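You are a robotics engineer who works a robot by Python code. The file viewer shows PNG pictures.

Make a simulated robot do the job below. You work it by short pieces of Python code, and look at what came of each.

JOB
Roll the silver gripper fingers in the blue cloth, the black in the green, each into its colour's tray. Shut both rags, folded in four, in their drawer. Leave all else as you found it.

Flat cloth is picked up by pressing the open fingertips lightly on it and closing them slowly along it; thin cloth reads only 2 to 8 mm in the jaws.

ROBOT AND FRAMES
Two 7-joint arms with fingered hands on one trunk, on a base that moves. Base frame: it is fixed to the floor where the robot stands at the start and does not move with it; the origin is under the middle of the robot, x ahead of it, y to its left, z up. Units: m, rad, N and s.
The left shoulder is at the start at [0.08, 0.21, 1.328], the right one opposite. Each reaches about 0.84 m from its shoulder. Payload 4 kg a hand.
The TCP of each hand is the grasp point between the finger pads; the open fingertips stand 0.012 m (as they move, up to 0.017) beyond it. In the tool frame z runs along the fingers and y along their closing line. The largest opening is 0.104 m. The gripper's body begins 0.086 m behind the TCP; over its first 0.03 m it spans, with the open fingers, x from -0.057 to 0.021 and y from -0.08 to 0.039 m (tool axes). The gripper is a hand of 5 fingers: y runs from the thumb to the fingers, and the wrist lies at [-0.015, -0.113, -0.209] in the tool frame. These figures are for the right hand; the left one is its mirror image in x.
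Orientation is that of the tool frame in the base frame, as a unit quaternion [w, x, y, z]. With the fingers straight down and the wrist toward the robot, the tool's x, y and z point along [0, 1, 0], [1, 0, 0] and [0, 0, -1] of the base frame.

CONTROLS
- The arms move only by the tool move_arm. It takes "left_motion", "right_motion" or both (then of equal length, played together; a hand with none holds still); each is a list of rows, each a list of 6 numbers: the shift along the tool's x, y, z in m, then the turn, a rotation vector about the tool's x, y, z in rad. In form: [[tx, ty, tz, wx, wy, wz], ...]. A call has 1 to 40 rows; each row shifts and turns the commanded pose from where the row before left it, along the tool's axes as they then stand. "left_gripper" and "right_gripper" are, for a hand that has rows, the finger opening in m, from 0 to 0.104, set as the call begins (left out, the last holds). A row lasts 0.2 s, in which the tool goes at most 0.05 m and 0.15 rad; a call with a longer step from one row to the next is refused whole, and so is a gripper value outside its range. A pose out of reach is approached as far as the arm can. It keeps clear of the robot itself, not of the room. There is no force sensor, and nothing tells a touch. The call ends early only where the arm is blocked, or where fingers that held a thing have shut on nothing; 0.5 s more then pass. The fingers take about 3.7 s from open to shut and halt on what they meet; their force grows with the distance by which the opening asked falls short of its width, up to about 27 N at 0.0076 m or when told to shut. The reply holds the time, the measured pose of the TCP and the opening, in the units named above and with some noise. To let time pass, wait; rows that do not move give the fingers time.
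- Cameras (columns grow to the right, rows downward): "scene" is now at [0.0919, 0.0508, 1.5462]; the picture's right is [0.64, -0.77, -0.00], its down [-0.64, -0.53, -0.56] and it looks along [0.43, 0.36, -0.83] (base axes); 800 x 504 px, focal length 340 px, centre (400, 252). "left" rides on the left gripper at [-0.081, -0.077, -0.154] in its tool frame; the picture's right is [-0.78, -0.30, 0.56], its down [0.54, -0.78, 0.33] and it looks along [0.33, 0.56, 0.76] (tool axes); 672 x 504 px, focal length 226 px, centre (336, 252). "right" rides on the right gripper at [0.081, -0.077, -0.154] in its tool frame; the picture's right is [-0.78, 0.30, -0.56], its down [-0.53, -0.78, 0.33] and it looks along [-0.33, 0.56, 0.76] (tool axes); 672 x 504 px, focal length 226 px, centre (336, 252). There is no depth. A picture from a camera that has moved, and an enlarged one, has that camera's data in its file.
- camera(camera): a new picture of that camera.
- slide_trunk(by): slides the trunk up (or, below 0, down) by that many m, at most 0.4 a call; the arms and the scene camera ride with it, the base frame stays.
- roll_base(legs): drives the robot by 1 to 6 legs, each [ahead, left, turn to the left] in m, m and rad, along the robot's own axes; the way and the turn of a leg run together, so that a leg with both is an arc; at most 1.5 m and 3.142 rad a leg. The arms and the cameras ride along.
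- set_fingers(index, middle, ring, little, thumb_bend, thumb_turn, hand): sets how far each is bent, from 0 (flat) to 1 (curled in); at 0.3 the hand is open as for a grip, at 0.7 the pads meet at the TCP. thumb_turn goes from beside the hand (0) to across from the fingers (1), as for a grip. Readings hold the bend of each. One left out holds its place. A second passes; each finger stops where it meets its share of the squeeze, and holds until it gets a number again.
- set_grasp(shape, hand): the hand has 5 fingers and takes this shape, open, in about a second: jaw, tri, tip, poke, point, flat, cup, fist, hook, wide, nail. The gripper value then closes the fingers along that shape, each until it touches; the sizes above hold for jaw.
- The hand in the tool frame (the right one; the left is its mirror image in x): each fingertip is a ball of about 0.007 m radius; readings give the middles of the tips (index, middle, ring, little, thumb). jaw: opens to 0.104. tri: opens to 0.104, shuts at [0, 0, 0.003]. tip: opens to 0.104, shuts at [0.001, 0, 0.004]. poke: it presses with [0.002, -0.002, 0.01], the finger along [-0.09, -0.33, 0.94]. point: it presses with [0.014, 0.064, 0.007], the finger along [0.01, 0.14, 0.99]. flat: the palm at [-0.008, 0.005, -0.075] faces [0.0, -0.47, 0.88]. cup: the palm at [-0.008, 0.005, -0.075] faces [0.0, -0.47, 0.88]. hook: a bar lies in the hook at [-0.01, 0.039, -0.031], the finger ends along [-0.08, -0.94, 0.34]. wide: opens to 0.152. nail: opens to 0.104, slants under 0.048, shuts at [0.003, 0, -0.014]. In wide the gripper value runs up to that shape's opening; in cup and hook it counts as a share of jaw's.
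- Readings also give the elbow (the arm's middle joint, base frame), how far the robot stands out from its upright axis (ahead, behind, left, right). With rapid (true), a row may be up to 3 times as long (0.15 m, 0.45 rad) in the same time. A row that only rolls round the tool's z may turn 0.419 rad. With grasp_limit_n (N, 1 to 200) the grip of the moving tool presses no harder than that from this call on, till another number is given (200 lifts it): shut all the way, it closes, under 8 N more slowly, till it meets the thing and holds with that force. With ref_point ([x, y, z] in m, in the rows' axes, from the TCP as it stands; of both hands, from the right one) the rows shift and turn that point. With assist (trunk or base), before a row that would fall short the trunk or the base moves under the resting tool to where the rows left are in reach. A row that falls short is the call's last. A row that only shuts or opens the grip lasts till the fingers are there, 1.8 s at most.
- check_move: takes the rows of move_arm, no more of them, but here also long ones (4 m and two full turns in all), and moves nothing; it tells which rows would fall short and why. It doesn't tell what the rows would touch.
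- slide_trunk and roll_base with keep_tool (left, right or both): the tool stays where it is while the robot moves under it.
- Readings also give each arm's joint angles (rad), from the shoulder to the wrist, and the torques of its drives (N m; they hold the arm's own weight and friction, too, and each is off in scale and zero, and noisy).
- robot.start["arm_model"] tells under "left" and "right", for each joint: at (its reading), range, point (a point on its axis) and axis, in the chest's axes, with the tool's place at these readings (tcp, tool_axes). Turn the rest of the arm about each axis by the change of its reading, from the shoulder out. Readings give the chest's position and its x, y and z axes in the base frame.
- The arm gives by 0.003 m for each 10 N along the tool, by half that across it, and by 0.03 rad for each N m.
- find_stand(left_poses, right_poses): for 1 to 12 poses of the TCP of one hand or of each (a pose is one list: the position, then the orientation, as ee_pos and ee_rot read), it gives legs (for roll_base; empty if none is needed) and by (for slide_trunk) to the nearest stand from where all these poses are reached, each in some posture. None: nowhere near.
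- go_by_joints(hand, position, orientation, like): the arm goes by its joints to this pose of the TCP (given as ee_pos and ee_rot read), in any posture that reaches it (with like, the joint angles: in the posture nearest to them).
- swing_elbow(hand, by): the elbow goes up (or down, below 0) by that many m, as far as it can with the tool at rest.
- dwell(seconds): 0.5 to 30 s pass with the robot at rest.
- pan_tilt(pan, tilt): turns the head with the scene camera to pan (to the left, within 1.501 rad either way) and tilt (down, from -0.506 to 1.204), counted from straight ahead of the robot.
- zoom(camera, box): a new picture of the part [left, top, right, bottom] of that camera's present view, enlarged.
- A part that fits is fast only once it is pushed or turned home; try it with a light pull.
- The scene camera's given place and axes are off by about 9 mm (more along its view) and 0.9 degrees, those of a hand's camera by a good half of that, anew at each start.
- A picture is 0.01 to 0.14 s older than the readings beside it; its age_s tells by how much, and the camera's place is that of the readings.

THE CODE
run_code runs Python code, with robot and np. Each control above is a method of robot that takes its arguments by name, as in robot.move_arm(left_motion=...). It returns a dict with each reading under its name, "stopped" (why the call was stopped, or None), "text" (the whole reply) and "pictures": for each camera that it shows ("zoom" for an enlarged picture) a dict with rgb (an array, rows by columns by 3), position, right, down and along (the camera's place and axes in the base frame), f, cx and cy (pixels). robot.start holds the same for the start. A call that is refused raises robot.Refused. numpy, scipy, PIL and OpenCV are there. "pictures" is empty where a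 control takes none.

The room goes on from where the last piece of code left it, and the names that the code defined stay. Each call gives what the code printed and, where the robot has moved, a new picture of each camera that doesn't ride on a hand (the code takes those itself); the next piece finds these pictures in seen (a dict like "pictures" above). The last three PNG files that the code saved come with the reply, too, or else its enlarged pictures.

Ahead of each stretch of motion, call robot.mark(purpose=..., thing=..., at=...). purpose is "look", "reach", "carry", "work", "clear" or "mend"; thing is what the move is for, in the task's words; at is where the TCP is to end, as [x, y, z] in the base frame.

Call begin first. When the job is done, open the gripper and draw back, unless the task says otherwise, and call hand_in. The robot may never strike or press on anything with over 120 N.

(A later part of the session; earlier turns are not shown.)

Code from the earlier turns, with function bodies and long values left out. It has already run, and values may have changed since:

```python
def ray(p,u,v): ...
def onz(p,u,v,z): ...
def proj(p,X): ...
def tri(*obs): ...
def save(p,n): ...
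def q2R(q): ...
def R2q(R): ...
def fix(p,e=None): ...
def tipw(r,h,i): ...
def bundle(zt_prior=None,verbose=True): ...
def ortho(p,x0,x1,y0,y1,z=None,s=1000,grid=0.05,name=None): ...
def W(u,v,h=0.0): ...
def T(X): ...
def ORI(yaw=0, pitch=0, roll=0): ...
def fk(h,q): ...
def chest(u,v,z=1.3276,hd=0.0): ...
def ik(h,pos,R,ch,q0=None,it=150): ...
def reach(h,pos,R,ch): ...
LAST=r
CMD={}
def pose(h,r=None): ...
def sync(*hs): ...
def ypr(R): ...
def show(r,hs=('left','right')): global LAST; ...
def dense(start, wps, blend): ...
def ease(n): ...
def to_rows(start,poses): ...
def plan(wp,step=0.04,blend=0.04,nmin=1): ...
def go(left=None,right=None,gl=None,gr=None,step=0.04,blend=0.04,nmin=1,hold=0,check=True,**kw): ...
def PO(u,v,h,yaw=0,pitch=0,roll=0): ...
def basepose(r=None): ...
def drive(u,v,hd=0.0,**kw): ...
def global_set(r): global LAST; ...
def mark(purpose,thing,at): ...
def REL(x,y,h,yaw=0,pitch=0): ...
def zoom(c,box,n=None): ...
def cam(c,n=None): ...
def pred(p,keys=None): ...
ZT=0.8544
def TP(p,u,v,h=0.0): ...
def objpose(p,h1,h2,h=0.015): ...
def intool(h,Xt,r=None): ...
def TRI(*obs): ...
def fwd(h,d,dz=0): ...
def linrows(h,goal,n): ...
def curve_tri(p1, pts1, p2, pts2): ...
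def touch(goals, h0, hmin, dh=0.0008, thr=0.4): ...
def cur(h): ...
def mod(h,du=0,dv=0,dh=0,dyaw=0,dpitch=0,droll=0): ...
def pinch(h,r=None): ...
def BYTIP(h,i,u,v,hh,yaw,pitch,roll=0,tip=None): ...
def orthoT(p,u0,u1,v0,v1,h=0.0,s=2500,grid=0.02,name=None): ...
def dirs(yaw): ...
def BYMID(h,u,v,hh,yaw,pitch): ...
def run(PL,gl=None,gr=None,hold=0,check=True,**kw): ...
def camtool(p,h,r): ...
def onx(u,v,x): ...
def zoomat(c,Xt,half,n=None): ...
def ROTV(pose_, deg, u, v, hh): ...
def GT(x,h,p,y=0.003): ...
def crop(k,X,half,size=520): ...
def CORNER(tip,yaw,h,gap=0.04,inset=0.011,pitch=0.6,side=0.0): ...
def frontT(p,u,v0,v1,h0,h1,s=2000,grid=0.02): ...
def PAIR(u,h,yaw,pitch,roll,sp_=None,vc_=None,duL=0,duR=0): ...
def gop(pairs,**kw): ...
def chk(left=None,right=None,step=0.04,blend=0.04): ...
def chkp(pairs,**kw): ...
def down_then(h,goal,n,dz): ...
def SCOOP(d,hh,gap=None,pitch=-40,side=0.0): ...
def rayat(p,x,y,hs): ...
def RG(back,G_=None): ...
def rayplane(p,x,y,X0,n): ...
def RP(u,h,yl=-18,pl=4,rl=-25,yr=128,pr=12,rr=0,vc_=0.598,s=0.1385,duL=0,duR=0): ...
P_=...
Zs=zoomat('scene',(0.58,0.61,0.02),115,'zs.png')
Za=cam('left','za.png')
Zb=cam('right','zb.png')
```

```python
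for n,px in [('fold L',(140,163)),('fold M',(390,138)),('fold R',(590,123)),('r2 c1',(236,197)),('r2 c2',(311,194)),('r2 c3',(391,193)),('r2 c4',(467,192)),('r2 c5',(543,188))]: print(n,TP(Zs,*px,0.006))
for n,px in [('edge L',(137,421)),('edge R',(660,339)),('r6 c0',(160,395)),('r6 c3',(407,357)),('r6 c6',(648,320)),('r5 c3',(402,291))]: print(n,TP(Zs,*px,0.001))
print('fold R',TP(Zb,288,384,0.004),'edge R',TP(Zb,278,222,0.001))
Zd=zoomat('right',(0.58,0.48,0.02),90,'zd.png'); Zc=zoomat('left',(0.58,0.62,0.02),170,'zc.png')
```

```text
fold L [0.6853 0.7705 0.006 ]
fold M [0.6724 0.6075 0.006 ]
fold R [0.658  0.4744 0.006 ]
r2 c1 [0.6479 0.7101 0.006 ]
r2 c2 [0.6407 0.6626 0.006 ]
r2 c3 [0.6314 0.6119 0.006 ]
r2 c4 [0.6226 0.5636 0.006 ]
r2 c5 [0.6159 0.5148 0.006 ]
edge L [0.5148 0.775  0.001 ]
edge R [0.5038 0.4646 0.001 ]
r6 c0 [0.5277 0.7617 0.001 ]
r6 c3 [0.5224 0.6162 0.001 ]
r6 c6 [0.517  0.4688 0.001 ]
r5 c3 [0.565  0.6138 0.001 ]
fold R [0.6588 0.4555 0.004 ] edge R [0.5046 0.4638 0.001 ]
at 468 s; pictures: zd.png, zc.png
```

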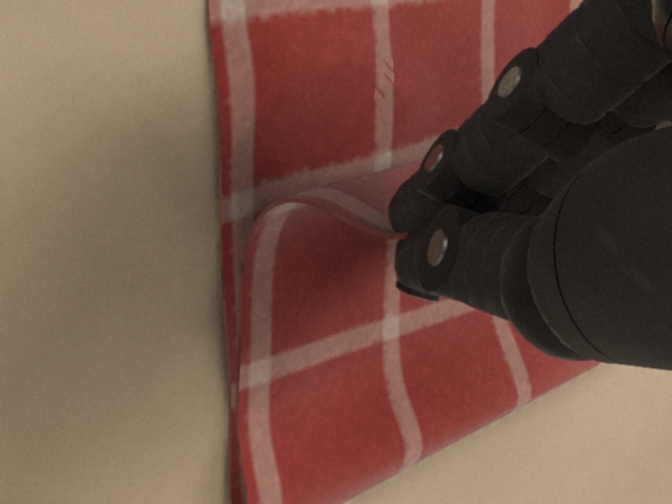

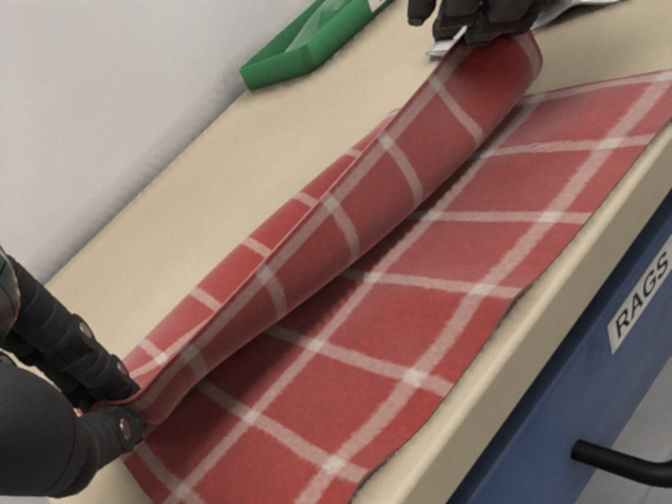

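```python
Lp=[PO(0.548,0.757,0.037,-34,34,-2),PO(0.531,0.758,0.0225,-35,38,0)]
Rp=[PO(0.541,0.4795,0.035,152,-21,-19),PO(0.523,0.4805,0.0195,162,-27,-15)]
print(chk(Lp,Rp,step=0.012,blend=0.01))
r=go(left=Lp,right=Rp,step=0.012,blend=0.01)
Zs=zoomat('scene',(0.58,0.61,0.02),115,'zs.png'); Zc=zoomat('left',(0.56,0.68,0.02),170,'zc.png'); Zd=zoomat('right',(0.54,0.48,0.02),90,'zd.png')
```

```text
(True, 14, '')
t470.7 left [0.5306 0.7569 0.0232] [-34.7  37.9   0. ] err mm [-0.4 -1.1  0.7] deg 0.3 gap 0.0 tq [-0.22, -1.96, -1.23, 5.06, 1.12, -0.43, 0.04]
t470.7 right [0.5228 0.4793 0.0187] [161.8 -27.  -15. ] err mm [-0.2 -1.2 -0.8] deg 0.2 gap 0.0 tq [-0.47, 7.61, 3.18, 3.97, 0.16, 0.14, -0.04]
at 471 s; pictures: scene, zs.png, zc.png, zd.png
```

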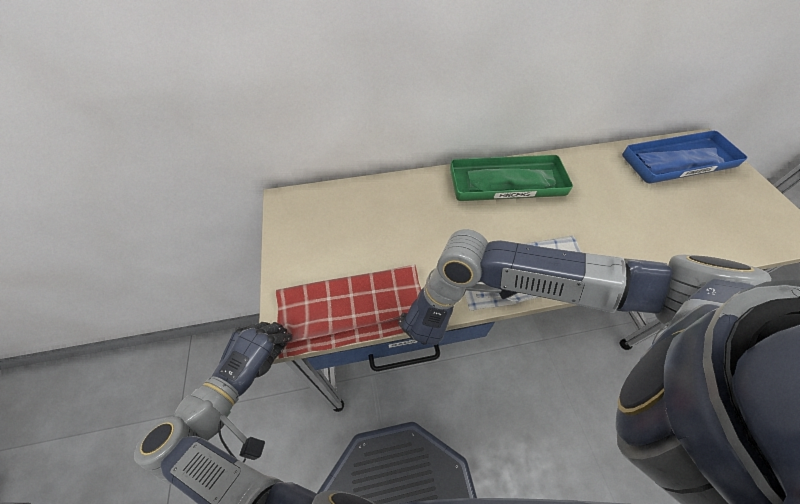

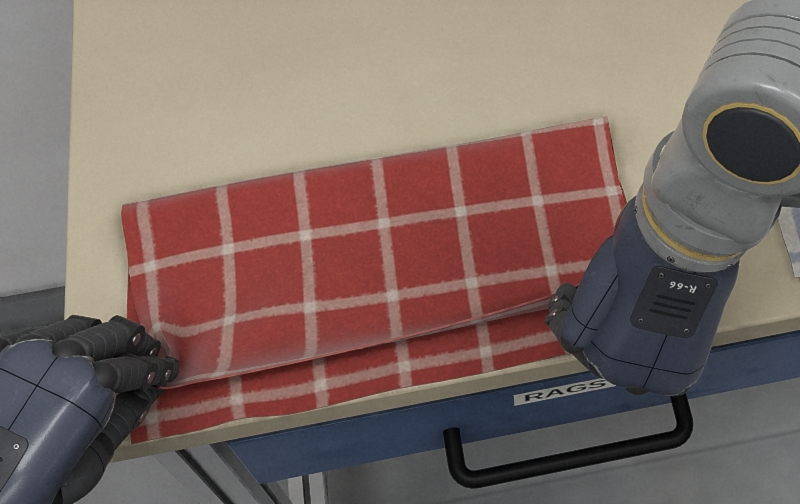

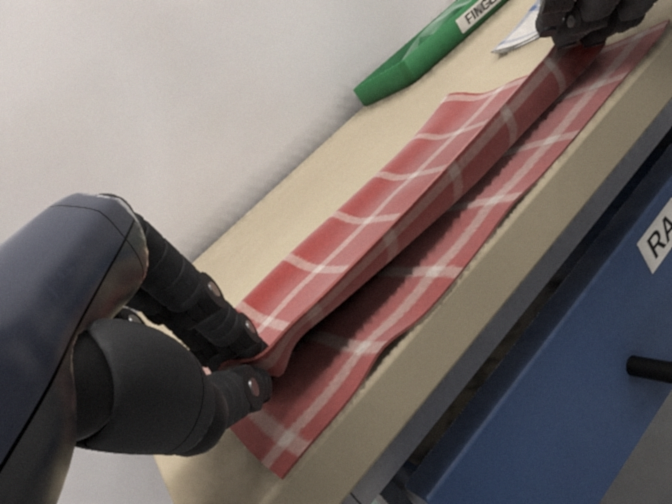

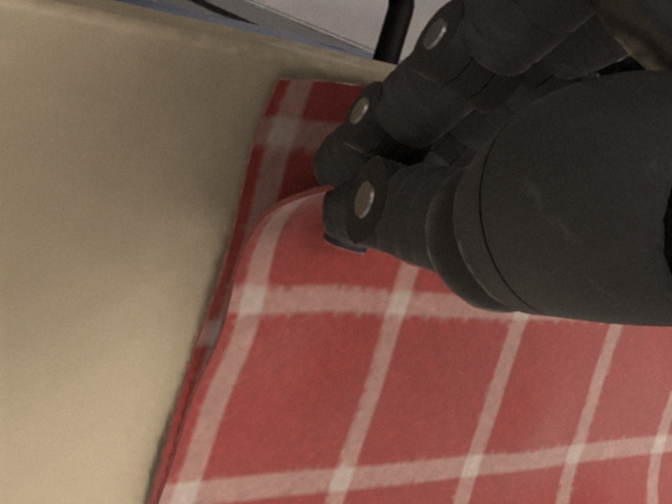

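```python
for n,px in [('fold L',(122,207)),('fold M',(378,159)),('fold R',(607,118)),('r1 c1',(228,319)),('r1 c2',(310,305)),('r1 c3',(393,297)),('r1 c4',(472,283)),('r1 c5',(551,270)),('r2 c0',(150,268)),('r2 c3',(384,224)),('r2 c6',(612,191))]: print(n,TP(Zs,*px,0.004))
for n,px in [('edge L',(133,443)),('edge M',(405,387)),('r6 c3',(404,365))]: print(n,TP(Zs,*px,0.001))
print('edge R',TP(Zd,277,81,0.001),'r1c6',TP(Zd,250,298,0.004),'edge L',TP(Zc,282,478,0.001))
```

```text
fold L [0.6554 0.7825 0.004 ]
fold M [0.6586 0.6173 0.004 ]
fold R [0.6602 0.4621 0.004 ]
r1 c1 [0.5657 0.7195 0.004 ]
r1 c2 [0.565 0.67  0.004]
r1 c3 [0.5603 0.6196 0.004 ]
r1 c4 [0.56   0.5705 0.004 ]
r1 c5 [0.559  0.5209 0.004 ]
r2 c0 [0.6089 0.7654 0.004 ]
r2 c3 [0.6107 0.6191 0.004 ]
r2 c6 [0.6056 0.4712 0.004 ]
edge L [0.5018 0.7772 0.001 ]
edge M [0.5039 0.6198 0.001 ]
r6 c3 [0.5174 0.6186 0.001 ]
edge R [0.5088 0.4652 0.001 ] r1c6 [0.5585 0.4729 0.004 ] edge L [0.4972 0.7806 0.001 ]
at 471 s; pictures: none, as the robot has not moved
```

```python
mark('clear','red rag',W(0.47,0.79,0.09))
r=run({'left':linrows('left',mod('left',dh=0.003),3),'right':linrows('right',mod('right',dh=0.005),3)},gl=0.022,gr=0.022,hold=2)
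r=go(left=[mod('left',du=-0.03,dv=0.02,dh=0.008),mod('left',du=-0.05,dv=0.035,dh=0.07,dpitch=-10)],right=[mod('right',du=-0.028,dv=-0.008,dh=0.012),mod('right',du=-0.04,dv=-0.03,dh=0.075,dyaw=-30,dpitch=20,droll=10)],step=0.02,blend=0.015)
Zs=zoomat('scene',(0.58,0.61,0.02),115,'zs.png'); Zc=cam('left','zc.png'); Zd=cam('right','zd.png')
```

```text
t471.9 left [0.5307 0.7567 0.0257] [-34.8  37.9   0. ] err mm [-0.3 -1.3  0.2] deg 0.2 gap 0.022 tq [-0.04, -2.14, -1.44, 4.73, 1.22, -0.49, 0.04]
t471.9 right [0.5229 0.4792 0.0237] [161.9 -27.1 -15. ] err mm [-0.1 -1.3 -0.8] deg 0.2 gap 0.022 tq [-0.27, 7.91, 3.38, 4.05, 0.33, 0.23, -0.07]
t475.0 left [0.4806 0.7914 0.0958] [-34.9  28.2   0.1] err mm [-0.4 -1.6  0.3] deg 0.2 gap 0.022 tq [-0.08, -1.17, -1.13, 4.63, 1.24, -0.17, 0.0]
t475.0 right [0.483  0.4491 0.0985] [132.2  -7.   -4.8] err mm [ 0.  -1.4 -1. ] deg 0.3 gap 0.0217 tq [-0.82, 8.55, 3.76, 3.27, 0.72, 0.05, -0.02]
at 475 s; pictures: scene, zs.png, zc.png, zd.png
```

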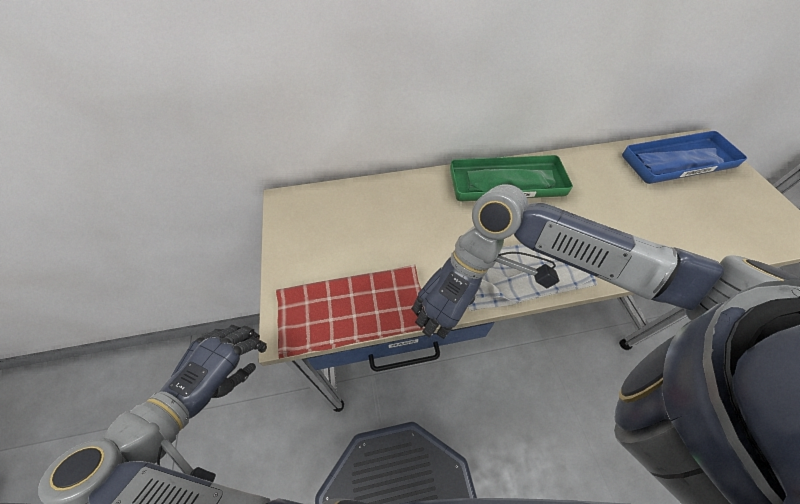

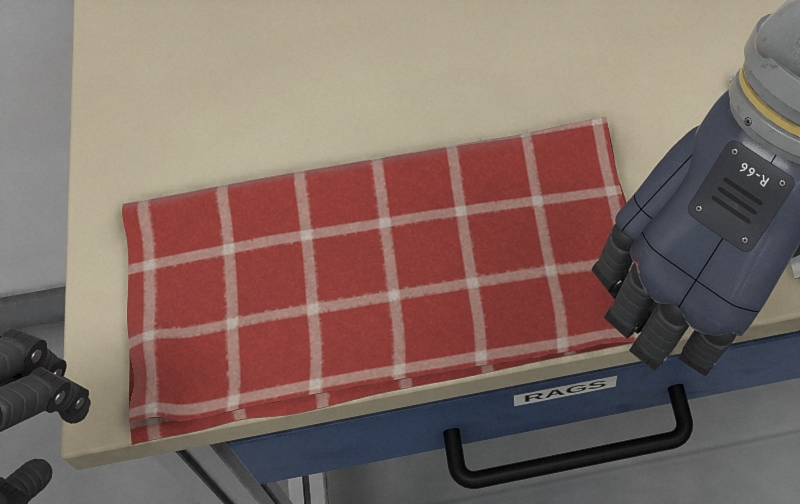

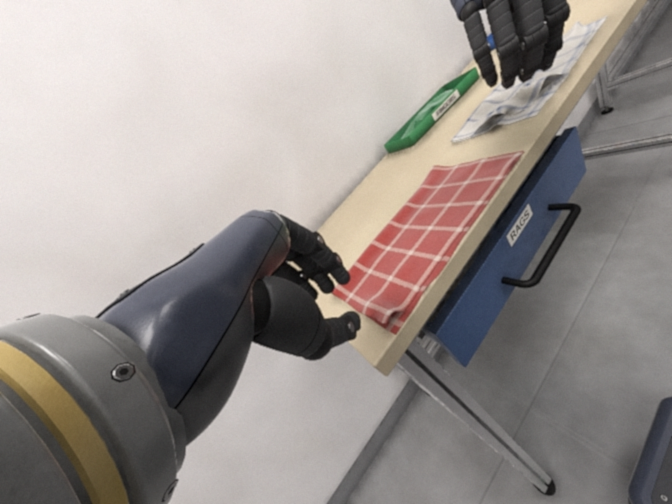

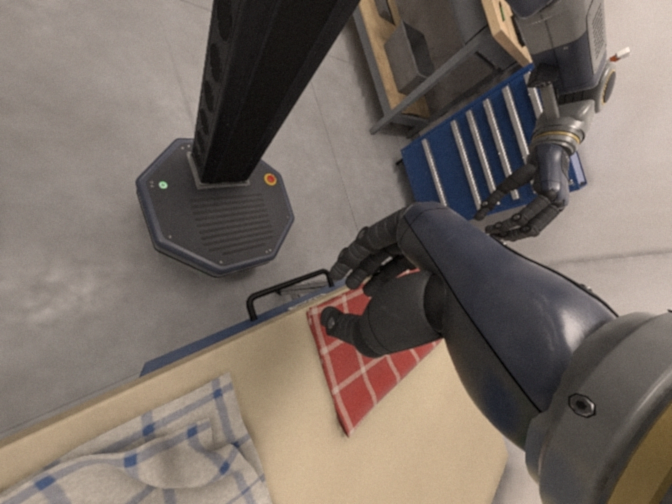

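```python
Zs=zoom('scene',[290,290,510,428],'zs.png'); Zc=zoom('left',[380,110,660,380],'zc.png'); Zd=zoom('right',[130,240,370,420],'zd.png')
```

```text
at 475 s; pictures: zs.png, zc.png, zd.png
```

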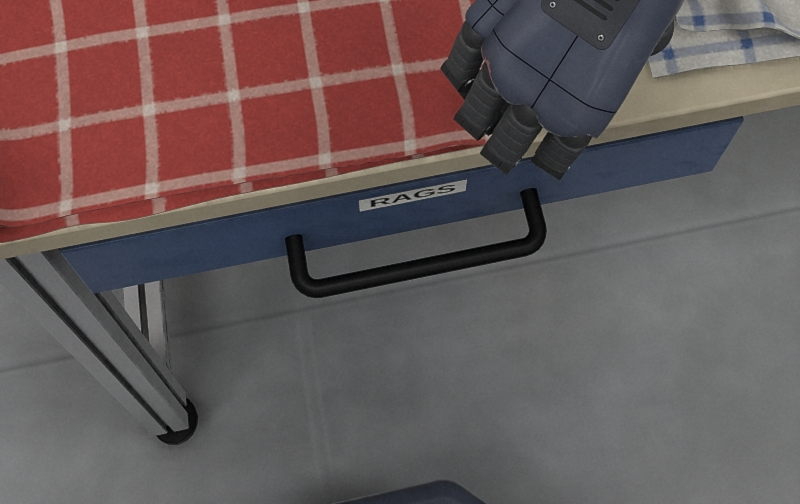

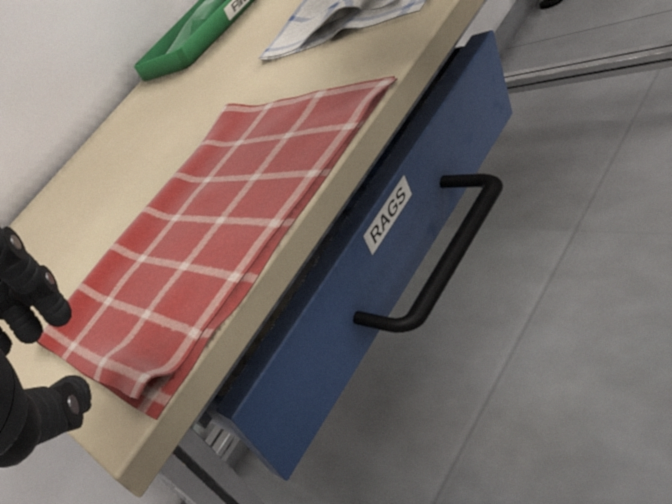

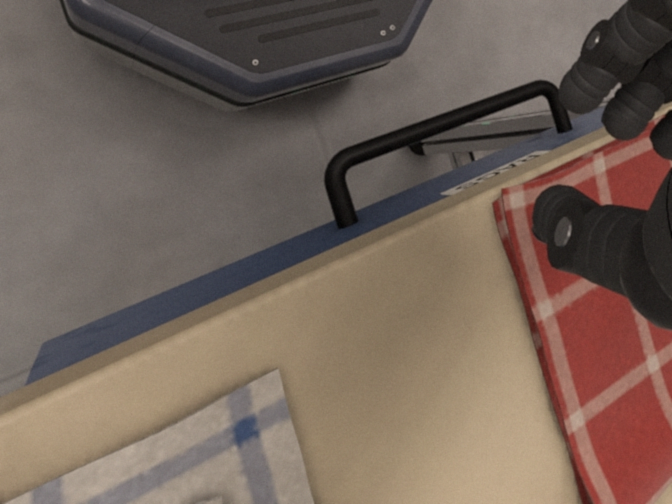

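```python
print('post L',TRI((Zs,294,239),(Zc,358,318),(Zd,564,129)))
print('post R',TRI((Zs,529,192),(Zc,444,181),(Zd,347,222)))
print('bar L',TRI((Zs,311,289),(Zc,410,323),(Zd,547,89)))
print('bar R',TRI((Zs,536,243),(Zc,494,184),(Zd,336,165)))
print('panel BR',TRI((Zs,712,173),(Zc,512,112),(Zd,43,343)))
print('panel BL',TRI((Zs,95,293),(Zc,287,480)))
print('panel TR',TRI((Zs,744,117),(Zc,493,31)))
print('panel TL',TRI((Zs,61,251),(Zc,231,421)))
Zr=cam('right'); 
for px in [(197,138),(137,178),(226,277),(294,222)]: print('base',TP(Zr,*px,-ZT+0.2))
print({k:LAST[k] for k in LAST if 'elbow' in k or 'stands' in k})
```

```text
post L (array([ 0.5128,  0.6006, -0.1324]), [[-1.5, 1.0], [-1.6, -1.1], [-1.7, -0.6]])
post R (array([ 0.5125,  0.4399, -0.1316]), [[-0.8, 1.4], [-2.6, -0.4], [-2.2, -1.0]])
bar L (array([ 0.4796,  0.5955, -0.1318]), [[-3.0, -0.4], [-2.9, -1.7], [-3.6, -2.4]])
bar R (array([ 0.4794,  0.4438, -0.1339]), [[-1.2, 0.9], [-3.6, -0.3], [-3.0, -2.2]])
panel BR (array([ 0.5132,  0.3014, -0.1687]), [[-0.7, -0.7], [-2.5, 0.5], [-3.5, -3.9]])
panel BL (array([ 0.517 ,  0.7387, -0.177 ]), [[-0.1, 0.0], [0.2, 0.1]])
panel TR (array([ 0.5154,  0.2976, -0.0778]), [[1.8, 3.4], [-3.5, 0.7]])
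panel TL (array([ 0.5185,  0.7405, -0.082 ]), [[-0.0, 0.0], [0.1, 0.0]])
base [-0.1151  0.5727 -0.6544]
base [ 0.0346  0.363  -0.6544]
base [ 0.4185  0.5249 -0.6544]
base [ 0.2639  0.8632 -0.6544]
{'left_elbow': [0.122, 0.663, 1.081], 'right_elbow': [0.325, 0.192, 1.178], 'stands out': [0.44, 0.27, 0.37, 0.52]}
at 475 s; pictures: none, as the robot has not moved
```

```python
for px in [(196,180),(247,184),(226,277)]: print('col',TP(Zr,*px,-ZT+0.24))
Zw=zoomat('scene',(0.6,0.22,0.0),110,'zw.png')
for bu,bv,z in [(0.04,0.43,1.3276),(0.04,0.43,1.26),(0.08,0.43,1.3276)]:
    ch=chest(bu,bv,z); print(bu,bv,z)
    for n,h,p in [('handle','left',PO(0.478,0.51,-0.132,0,55)),('pulled','left',PO(0.21,0.51,-0.132,0,40)),
                  ('red far','left',PO(0.635,0.62,0.005,-90,0.5)),('red near','right',PO(0.527,0.62,0.005,90,0.5)),
                  ('wh near','left',PO(0.555,0.225,0.005,-90,0.5)),('wh far','right',PO(0.655,0.225,0.005,90,0.5)),
                  ('in far','left',PO(0.42,0.52,-0.15,-90,0.5)),('in near','right',PO(0.31,0.52,-0.15,90,0.5))]:
        print('  ',n,reach(h,*p,ch))
```

```text
col [ 0.0664  0.5181 -0.6144]
col [ 0.0905  0.6893 -0.6144]
col [ 0.4199  0.5169 -0.6144]
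0.04 0.43 1.3276
   handle left err 0.057 q [ 1.37 -0.39 -0.69  0.74  2.23 -1.05 -2.89] elbow [0.08 0.52 0.2 ]
   pulled left err 0.031 q [ 1.07 -0.7   0.28  0.77  1.84 -1.48 -2.91] elbow [0.09 0.45 0.24]
   red far left err 0.002 q [ 0.17  1.06  0.07  0.11  0.6  -1.36 -1.95] elbow [0.37 0.68 0.31]
   red near right err 0.000 q [-0.5   0.87 -0.36  0.48  0.89 -0.98 -1.16] elbow [0.31 0.32 0.27]
   wh near left err 0.007 q [-0.53  1.03 -0.5   0.21  1.12 -0.89 -1.27] elbow [0.34 0.52 0.3 ]
   wh far right err 0.028 q [ 0.25  0.97 -0.28  0.34  0.88 -1.39 -1.86] elbow [0.35 0.16 0.29]
   in far left err 0.000 q [-0.01  0.2  -0.    0.9   0.71 -1.2  -1.86] elbow [0.16 0.64 0.18]
   in near right err 0.000 q [-0.54  0.06 -0.21  1.05  0.72 -0.77 -1.26] elbow [0.12 0.22 0.17]
0.04 0.43 1.26
   handle left err 0.010 q [ 1.8  -0.65 -0.44  0.86  1.63 -1.31 -2.89] elbow [0.15 0.45 0.18]
   pulled left err 0.000 q [ 0.82 -0.94  0.07  1.15  2.23 -1.25 -2.94] elbow [-0.05  0.45  0.24]
   red far left err 0.000 q [ 0.17  0.99  0.04  0.48  0.6  -1.6  -1.78] elbow [0.36 0.68 0.22]
   red near right err 0.000 q [-0.46  0.86 -0.34  0.73  0.79 -1.17 -0.99] elbow [0.31 0.31 0.2 ]
   wh near left err 0.000 q [-0.46  1.03 -0.55  0.46  1.04 -1.05 -1.07] elbow [0.35 0.54 0.24]
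   wh far right err 0.000 q [ 0.2   1.15 -0.09  0.18  0.72 -1.49 -1.87] elbow [0.38 0.16 0.27]
   in far left err 0.000 q [-0.01  0.13  0.    1.21  0.67 -1.38 -1.7 ] elbow [0.14 0.64 0.11]
   in near right err 0.000 q [-0.53  0.   -0.21  1.34  0.59 -0.96 -1.09] elbow [0.1  0.21 0.11]
0.08 0.43 1.3276
   handle left err 0.049 q [ 1.37 -0.44 -0.5   0.72  2.09 -1.18 -2.89] elbow [0.12 0.5  0.21]
   pulled left err 0.057 q [ 1.03 -0.71  0.44  0.69  1.78 -1.59 -2.9 ] elbow [0.13 0.47 0.23]
   red far left err 0.000 q [ 0.17  0.81  0.07  0.57  0.58 -1.54 -1.85] elbow [0.36 0.67 0.25]
   red near right err 0.000 q [-0.48  0.72 -0.39  0.75  0.81 -1.03 -1.02] elbow [0.33 0.3  0.24]
   wh near left err 0.000 q [-0.46  0.89 -0.64  0.5   1.09 -0.92 -1.08] elbow [0.36 0.55 0.27]
   wh far right err 0.000 q [ 0.22  0.93 -0.06  0.35  0.69 -1.46 -1.9 ] elbow [0.38 0.17 0.28]
   in far left err 0.000 q [-0.02  0.06  0.01  1.05  0.71 -1.2  -1.85] elbow [0.16 0.64 0.17]
   in near right err 0.000 q [-0.66 -0.03 -0.17  1.14  0.67 -0.71 -1.17] elbow [0.14 0.2  0.17]
at 475 s; pictures: zw.png
```

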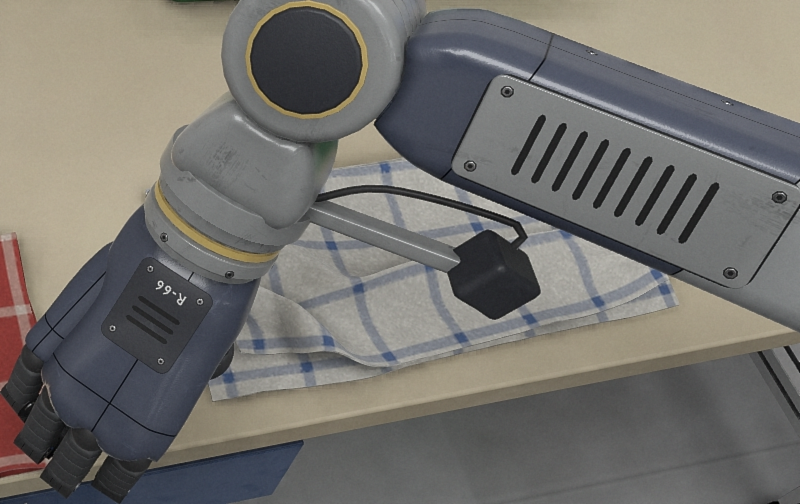

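```python
for bu,bv,z in [(0.11,0.32,1.2276),(0.08,0.33,1.2076)]:
    ch=chest(bu,bv,z); print(bu,bv,z)
    for n,h,p in [('handle','left',PO(0.478,0.52,-0.132,0,42)),('mid','left',PO(0.35,0.52,-0.132,0,38)),('pulled','left',PO(0.21,0.52,-0.132,0,30)),
                  ('red far','left',PO(0.635,0.62,0.005,-90,0.5)),('red near','right',PO(0.527,0.62,0.005,90,0.5)),
                  ('red up far','left',PO(0.62,0.62,0.19,-90,0.5)),('red up near','right',PO(0.51,0.62,0.19,90,0.5)),
                  ('wh near','left',PO(0.555,0.225,0.005,-90,0.5)),('wh far','right',PO(0.655,0.225,0.005,90,0.5)),
                  ('ov far','left',PO(0.42,0.65,0.12,-90,0.5)),('ov near','right',PO(0.31,0.65,0.12,90,0.5)),
                  ('in far','left',PO(0.42,0.52,-0.15,-90,0.5)),('in near','right',PO(0.31,0.52,-0.15,90,0.5))]:
        print('  ',n,reach(h,*p,ch))
```

```text
0.11 0.32 1.2276
   handle left err 0.000 q [ 0.77 -0.58 -0.15  1.41  2.12 -0.74 -2.5 ] elbow [0.06 0.4  0.13]
   mid left err 0.000 q [ 0.72 -0.83  0.15  1.49  2.08 -0.99 -2.49] elbow [0.01 0.37 0.19]
   pulled left err 0.000 q [ 0.67 -1.03  0.43  1.45  2.08 -1.21 -2.51] elbow [-0.01  0.36  0.23]
   red far left err 0.000 q [ 0.39  0.84  0.06  0.85  0.58 -1.93 -1.86] elbow [0.38 0.61 0.16]
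   red near right err 0.000 q [-0.71  0.96 -0.39  0.67  0.73 -1.07 -0.72] elbow [0.37 0.26 0.19]
   red up far left err 0.000 q [ 0.8   1.21 -0.76  1.09  1.52 -1.95 -1.32] elbow [0.37 0.74 0.25]
   red up near right err 0.000 q [-0.73  1.18 -0.3   0.92  0.65 -1.49 -0.5 ] elbow [0.39 0.29 0.24]
   wh near left err 0.000 q [-0.18  0.6  -0.45  1.29  0.78 -1.44 -0.91] elbow [0.34 0.51 0.12]
   wh far right err 0.000 q [ 0.06  0.75 -0.12  1.    0.74 -1.69 -1.43] elbow [0.38 0.1  0.14]
   ov far left err 0.000 q [-1.56 -0.94  1.96  1.79  1.69 -1.95 -1.33] elbow [0.17 0.77 0.19]
   ov near right err 0.000 q [-0.98  0.86 -0.47  1.32  0.45 -1.43 -0.05] elbow [0.32 0.28 0.16]
   in far left err 0.000 q [ 0.02 -0.04  0.36  1.49  0.62 -1.71 -1.96] elbow [0.16 0.52 0.07]
   in near right err 0.000 q [-0.72  0.17 -0.5   1.3   0.37 -0.85 -0.49] elbow [0.22 0.12 0.07]
0.08 0.33 1.2076
   handle left err 0.000 q [ 0.77 -0.56 -0.25  1.48  2.11 -0.61 -2.47] elbow [0.03 0.42 0.11]
   mid left err 0.000 q [ 0.73 -0.85  0.05  1.59  2.06 -0.87 -2.46] elbow [-0.02  0.38  0.17]
   pulled left err 0.000 q [ 0.7  -1.08  0.34  1.59  2.07 -1.11 -2.48] elbow [-0.05  0.36  0.23]
   red far left err 0.000 q [ 0.33  0.95  0.15  0.72  0.51 -1.9  -1.85] elbow [0.38 0.61 0.16]
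   red near right err 0.000 q [-0.68  1.03 -0.36  0.6   0.75 -1.11 -0.79] elbow [0.36 0.27 0.18]
   red up far left err 0.000 q [ 0.69  1.3  -0.72  0.94  1.49 -1.95 -1.34] elbow [0.37 0.73 0.26]
   red up near right err 0.000 q [-0.7   1.26 -0.27  0.82  0.67 -1.51 -0.56] elbow [0.38 0.3  0.24]
   wh near left err 0.000 q [-0.21  0.72 -0.43  1.17  0.82 -1.44 -0.92] elbow [0.34 0.51 0.12]
   wh far right err 0.000 q [ 0.07  0.88 -0.13  0.85  0.76 -1.68 -1.46] elbow [0.38 0.1  0.15]
   ov far left err 0.000 q [-1.71 -0.98  2.04  1.73  1.7  -1.94 -1.26] elbow [0.17 0.78 0.18]
   ov near right err 0.000 q [-0.93  0.9  -0.44  1.33  0.49 -1.49 -0.12] elbow [0.3  0.29 0.15]
   in far left err 0.000 q [ 0.04  0.04  0.31  1.48  0.61 -1.74 -1.88] elbow [0.15 0.53 0.05]
   in near right err 0.000 q [-0.66  0.18 -0.46  1.35  0.42 -0.94 -0.58] elbow [0.19 0.13 0.05]
at 475 s; pictures: none, as the robot has not moved
```

```python
mark('reach','rags drawer handle',W(0.482,0.525,-0.137))
r=drive(0.10,0.36)
BAR=np.array([0.476,0.525,-0.132])
def HB(du,back,pitch):
    R=ORI(0,pitch); return (W(BAR[0]+du,BAR[1],BAR[2])-R[:,2]*back,R)
path=[PO(0.405,0.53,-0.02,-5,38),HB(0,0.035,42)]
print(chk(left=path))
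print(chk(left=path+[HB(0,-0.006,42),HB(-0.15,-0.006,38),HB(-0.27,-0.006,28)],step=0.05))
Zs=zoomat('scene',(0.49,0.52,-0.13),90,'zs.png')
```

```text
t477.4 left [0.4189 0.5528 0.0958] [-34.9  28.2   0.1] err mm [0. 0. 0.] deg 0.0 gap 0.022 tq [-0.07, -1.2, -0.82, 5.13, 1.33, -0.25, 0.06]
t477.4 right [0.421  0.2105 0.0984] [132.2  -7.   -4.9] err mm [0. 0. 0.] deg 0.0 gap 0.0217 tq [-0.79, 8.21, 3.73, 3.1, 0.75, 0.1, -0.06]
base [0.1006 0.3608 0.005 ] chest [0.1012 0.3608 0.474 ]
(True, 9, '')
(True, 13, '')
at 477 s; pictures: scene, zs.png
```

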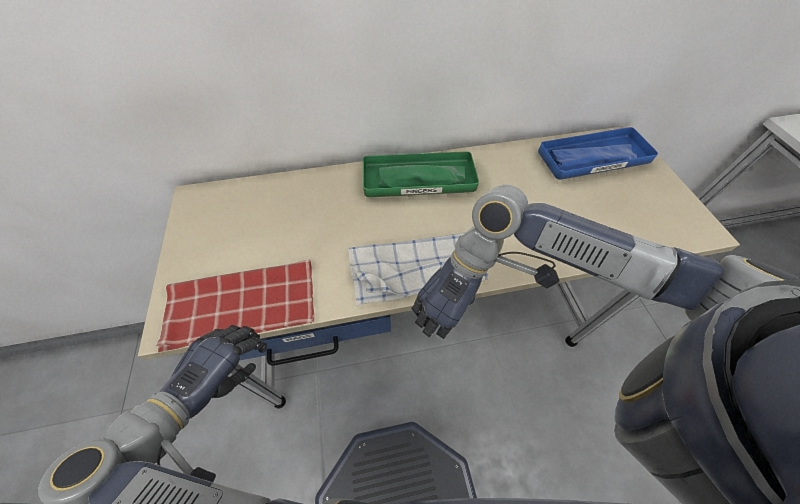

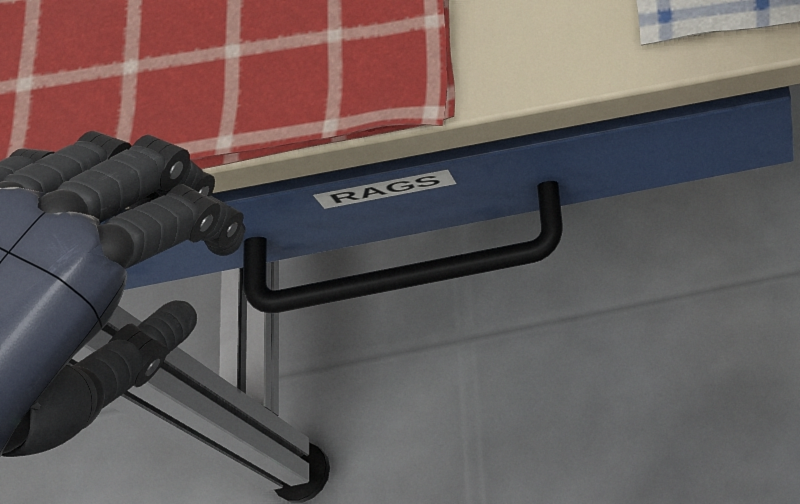

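```python
print(TP(Zs,300,298,-0.132),TP(Zs,500,256,-0.132),TP(Zs,256,241,-0.132),TP(Zs,548,185,-0.132))
r=go(left=path,gl=0.036,step=0.04,blend=0.04)
print([np.round(T(tipw(LAST,'left',i)),4) for i in range(5)],LAST['left_joint angles'],T(LAST['left_elbow']))
Zc=zoomat('left',(0.476,0.50,-0.132),150,'zc.png'); Zs=zoomat('scene',(0.47,0.50,-0.13),60,'zs.png')
```

```text
[ 0.4775  0.5763 -0.132 ] [ 0.4791  0.4694 -0.132 ] [ 0.5137  0.5997 -0.132 ] [ 0.5138  0.4399 -0.132 ]
t479.8 left [ 0.4524  0.5256 -0.1063] [ 0.1 41.8  0.2] err mm [-0.1  0.6 -0.3] deg 0.3 gap 0.0347 tq [-0.35, -4.38, -1.0, 3.12, 0.5, -1.05, 0.08]
[array([ 0.474 ,  0.519 , -0.0924]), array([ 0.4739,  0.5367, -0.0933]), array([ 0.4712,  0.5533, -0.0897]), array([ 0.4644,  0.5673, -0.0792]), array([ 0.435 ,  0.5256, -0.1263])] [1.583, -0.571, -0.194, 1.03, 1.573, -1.237, -2.67] [0.1772 0.3934 0.2316]
at 480 s; pictures: scene, zc.png, zs.png
```

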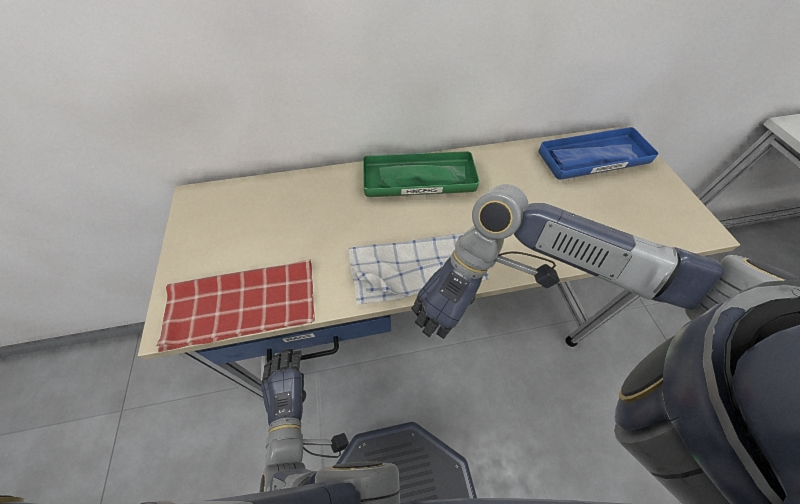

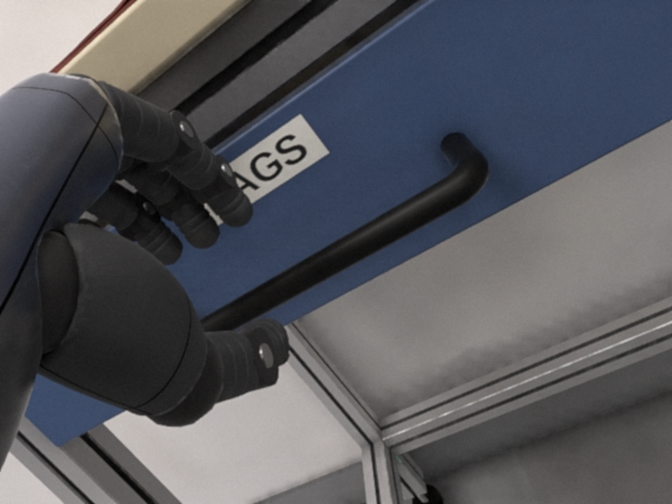

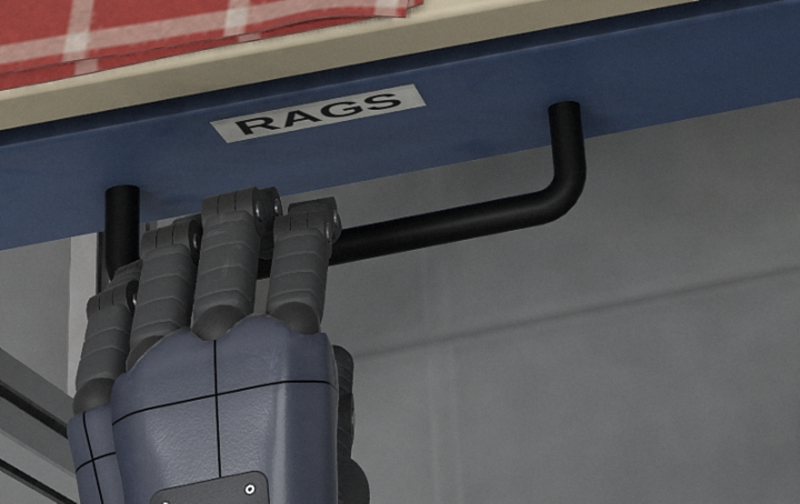

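```python
b=TRI((Zc,471,171),(Zs,565,196)); print(b, TRI((Zc,452,142),(Zs,565,106)))
print(TP(Zc,340,258,-0.132),TP(Zc,440,196,-0.132),TP(Zs,450,227,-0.132))
for hh in (-0.128,-0.132,-0.136): print(hh,TP(Zc,340,258,hh)[0],TP(Zs,400,238,hh)[0])
```

```text
(array([ 0.4802,  0.4415, -0.1317]), [[-2.9, 1.0], [2.9, -0.3]]) (array([ 0.5143,  0.4392, -0.1323]), [[-0.5, 0.2], [0.6, -0.2]])
[ 0.4715  0.4994 -0.132 ] [ 0.4753  0.4546 -0.132 ] [ 0.4774  0.4843 -0.132 ]
-0.128 0.463821074767245 0.47562622994476844
-0.132 0.47153558015830555 0.4769767551736203
-0.136 0.47925008554936616 0.4783272804024723
at 480 s; pictures: none, as the robot has not moved
```

```python
BAR=np.array([0.4778,0.525,-0.1338])
r=go(left=[HB(0,0.012,42),HB(0,-0.002,42)],step=0.015,blend=0.01)
r=run({'left':linrows('left',HB(0,-0.002,42),1)},gl=0.0,hold=5,grasp_limit_n=200)
print(pinch('left'),LAST['left_bend'])
mark('work','rags drawer',HB(-0.25,-0.002,32)[0])
r=go(left=[HB(-0.06,-0.002,41)],step=0.015)
print(pinch('left'),LAST['left_bend'])
Zc=cam('left','zc.png')
```

```text
t480.9 left [ 0.4788  0.5256 -0.1355] [ 0.1 41.8  0.2] err mm [-0.3  0.6 -0.2] deg 0.3 gap 0.0347 tq [-0.48, -3.66, -0.87, 2.96, 0.43, -1.23, 0.01]
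t483.5 left [ 0.4794  0.5263 -0.1362] [ 0.  41.7  0.4] err mm [ 0.3  1.3 -0.9] deg 0.5 gap 0.0059 tq [-0.41, -3.89, -0.97, 2.67, 0.42, -1.54, 0.17]
[0.0207 0.0225] [0.68, 0.67, 0.67, 0.7, 0.69, 1.0]
t485.1 left [ 0.4196  0.5258 -0.1362] [ 0.  41.2  0.2] err mm [ 0.5  0.8 -0.9] deg 0.3 gap 0.0056 tq [-0.93, -4.4, -0.65, 2.38, 0.26, -1.46, 0.28]
[0.0194 0.0225] [0.68, 0.67, 0.66, 0.7, 0.69, 1.0]
at 485 s; pictures: scene, zc.png
```

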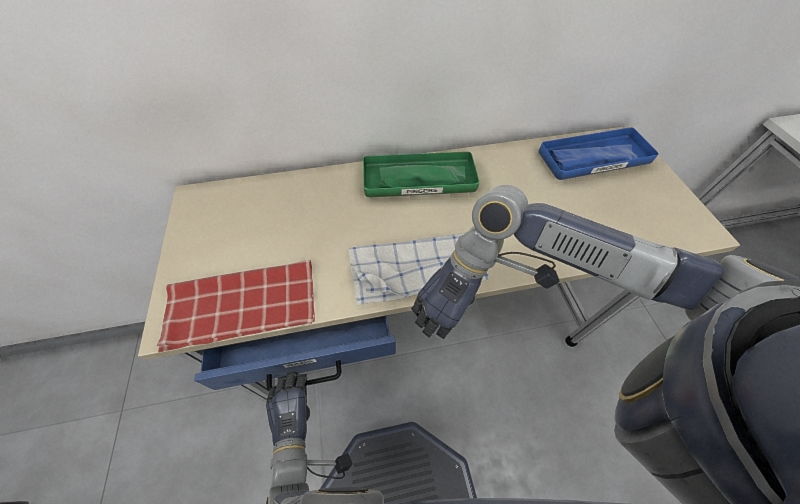

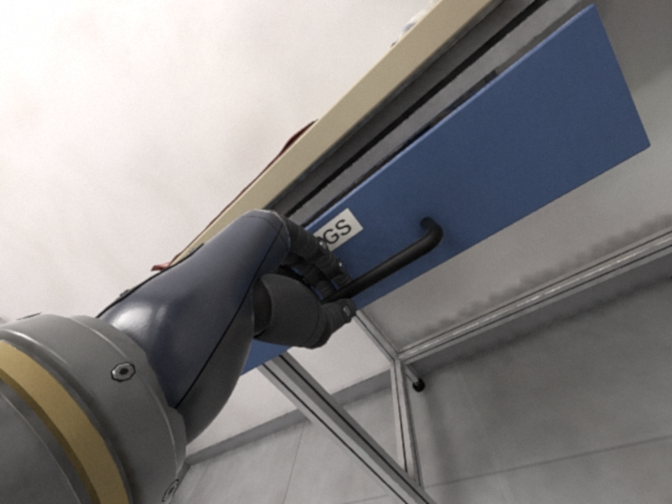

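```python
r=go(left=[HB(-0.18,-0.002,37)],step=0.018)
print(pinch('left'),LAST['left_bend'],LAST['left_joint angles'],T(LAST['left_elbow']))
Zs=zoomat('scene',(0.44,0.52,-0.12),140,'zs.png'); Zd=cam('right','zd.png')
```

```text
t487.4 left [ 0.2993  0.526  -0.136 ] [-0.2 37.3  0.2] err mm [ 0.3  1.  -0.6] deg 0.4 gap 0.0053 tq [-0.15, -5.83, 0.47, 2.33, 0.36, -1.29, 0.22]
[0.021  0.0232] [0.68, 0.67, 0.67, 0.7, 0.69, 1.0] [1.192, -0.552, 0.358, 0.902, 1.597, -1.464, -2.752] [0.1217 0.4092 0.2286]
at 487 s; pictures: scene, zs.png, zd.png
```

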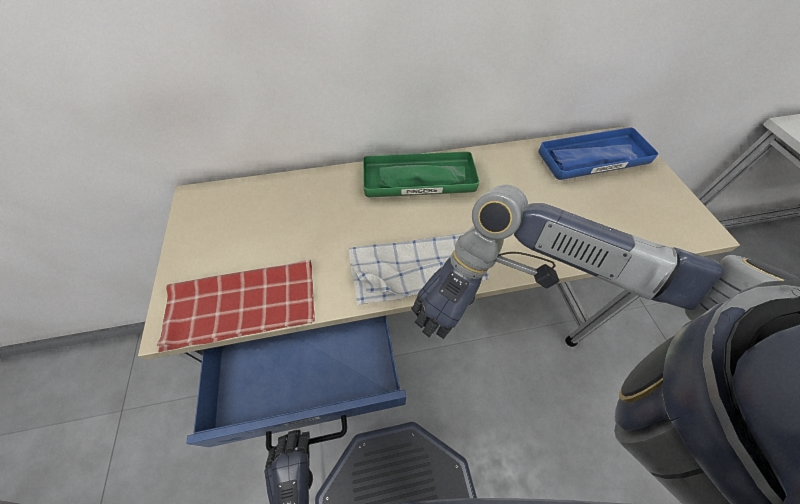

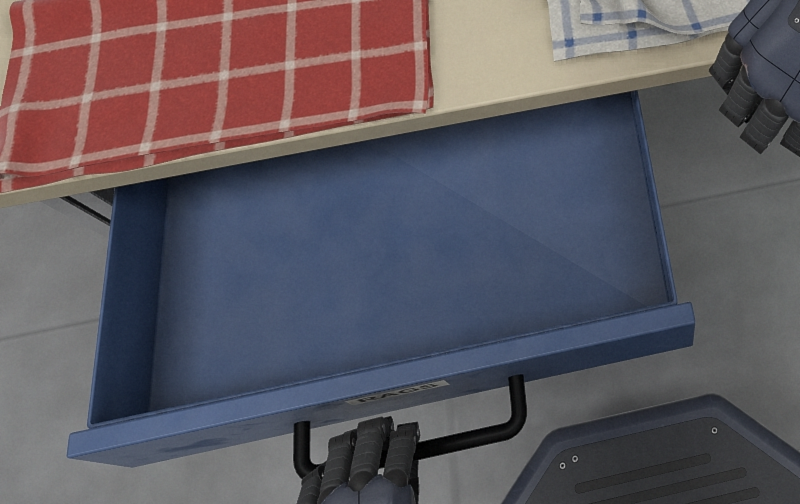

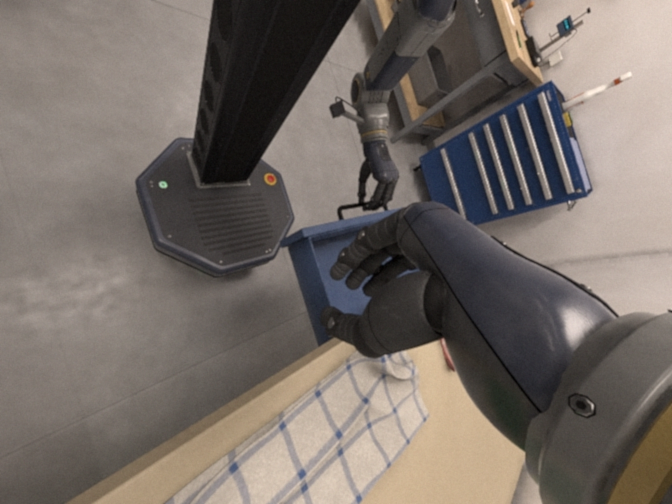

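```python
a=TP(Zs,655,307,-0.165); b=TP(Zs,400,162,-0.165); print(a,b,'depth',(b-a)[0]/(b-a)[1]*0.41)
for px in [(150,412),(168,182)]: print('floor L',TP(Zs,*px,-0.165))
for px in [(90,424),(116,189),(674,302),(637,92),(70,433),(690,304)]: print('rim',TP(Zs,*px,-0.088))
```

```text
[ 0.3677  0.3253 -0.165 ] [ 0.5331  0.5265 -0.165 ] depth 0.33713916810515954
floor L [ 0.3695  0.7267 -0.165 ]
floor L [ 0.5551  0.7282 -0.165 ]
rim [ 0.3547  0.7329 -0.088 ]
rim [ 0.5254  0.7339 -0.088 ]
rim [ 0.3533  0.3123 -0.088 ]
rim [ 0.5251  0.31   -0.088 ]
rim [ 0.3516  0.746  -0.088 ]
rim [ 0.3495  0.3008 -0.088 ]
at 487 s; pictures: none, as the robot has not moved
```

```python
for d,p in [(-0.225,34),(-0.24,33),(-0.255,32)]:
    r=go(left=[HB(d,-0.002,p)],step=0.012)
    e=T(pose('left')[0])-T(CMD['left'][0]); print(pinch('left'),LAST['left_bend'])
    if e[0]>0.0025: print('end stop'); break
Zs=zoomat('scene',(0.40,0.52,-0.12),150,'zs.png')
print(TP(Zs,0,0,0)); print(LAST['left_joint angles'],T(LAST['left_elbow']))
```

```text
t489.1 left [ 0.2545  0.5259 -0.1361] [-0.4 34.4  0.2] err mm [ 0.6  0.9 -0.6] deg 0.6 gap 0.0053 tq [-0.2, -6.09, 0.6, 2.18, 0.27, -1.54, 0.24]
[0.0207 0.0232] [0.68, 0.67, 0.67, 0.7, 0.69, 1.0]
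t489.9 left [ 0.2391  0.5259 -0.1363] [-0.2 33.2  0.3] err mm [ 0.2  0.9 -0.8] deg 0.4 gap 0.0049 tq [-0.21, -5.74, 0.83, 2.18, 0.44, -1.58, 0.22]
[0.019 0.023] [0.68, 0.67, 0.67, 0.7, 0.69, 1.0]
t490.7 left [ 0.2244  0.5259 -0.1364] [-0.4 32.3  0.1] err mm [ 0.5  0.9 -0.9] deg 0.5 gap 0.0049 tq [-0.36, -5.8, 1.17, 1.94, 0.4, -1.57, 0.2]
[0.019 0.023] [0.68, 0.67, 0.67, 0.7, 0.69, 1.0]
[0.6388 0.814  0.    ]
[1.047, -0.602, 0.585, 0.909, 1.571, -1.524, -2.747] [0.0974 0.4082 0.2366]
at 491 s; pictures: scene, zs.png
```

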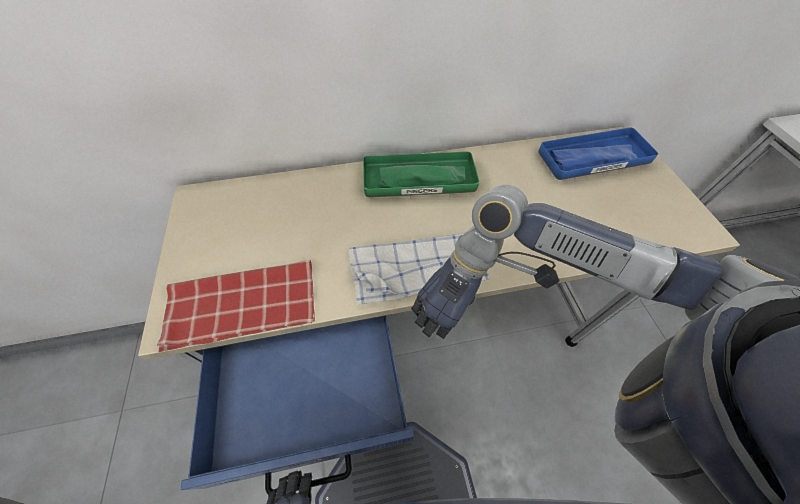

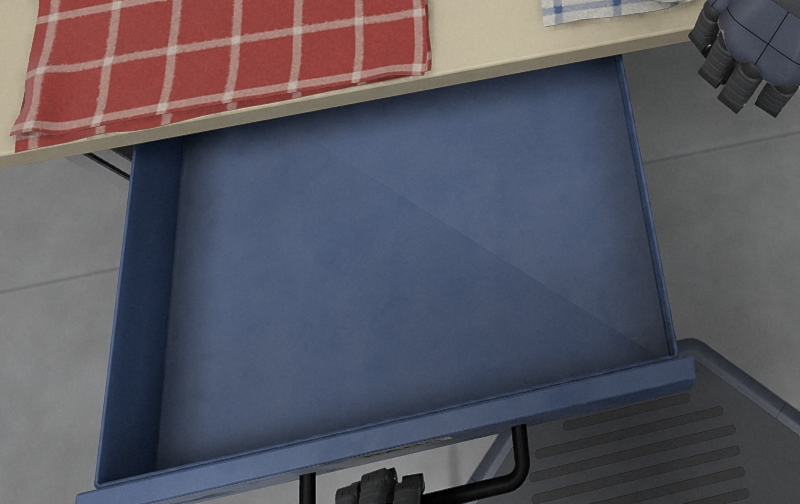

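```python
r=go(left=[HB(-0.27,-0.002,31)],step=0.008)
print(pinch('left'),LAST['left_bend'])
Zs=zoomat('scene',(0.39,0.52,-0.12),150,'zs.png')
Zw=zoomat('scene',(0.58,0.62,0.0),110,'zw.png')
```

```text
t491.3 left [ 0.2099  0.5259 -0.1366] [-0.2 31.1  0.1] err mm [ 1.   0.9 -1.1] deg 0.3 gap 0.0046 tq [-0.5, -5.88, 1.11, 1.86, 0.31, -1.71, 0.19]
[0.019 0.023] [0.69, 0.67, 0.67, 0.7, 0.69, 1.0]
at 491 s; pictures: scene, zs.png, zw.png
```

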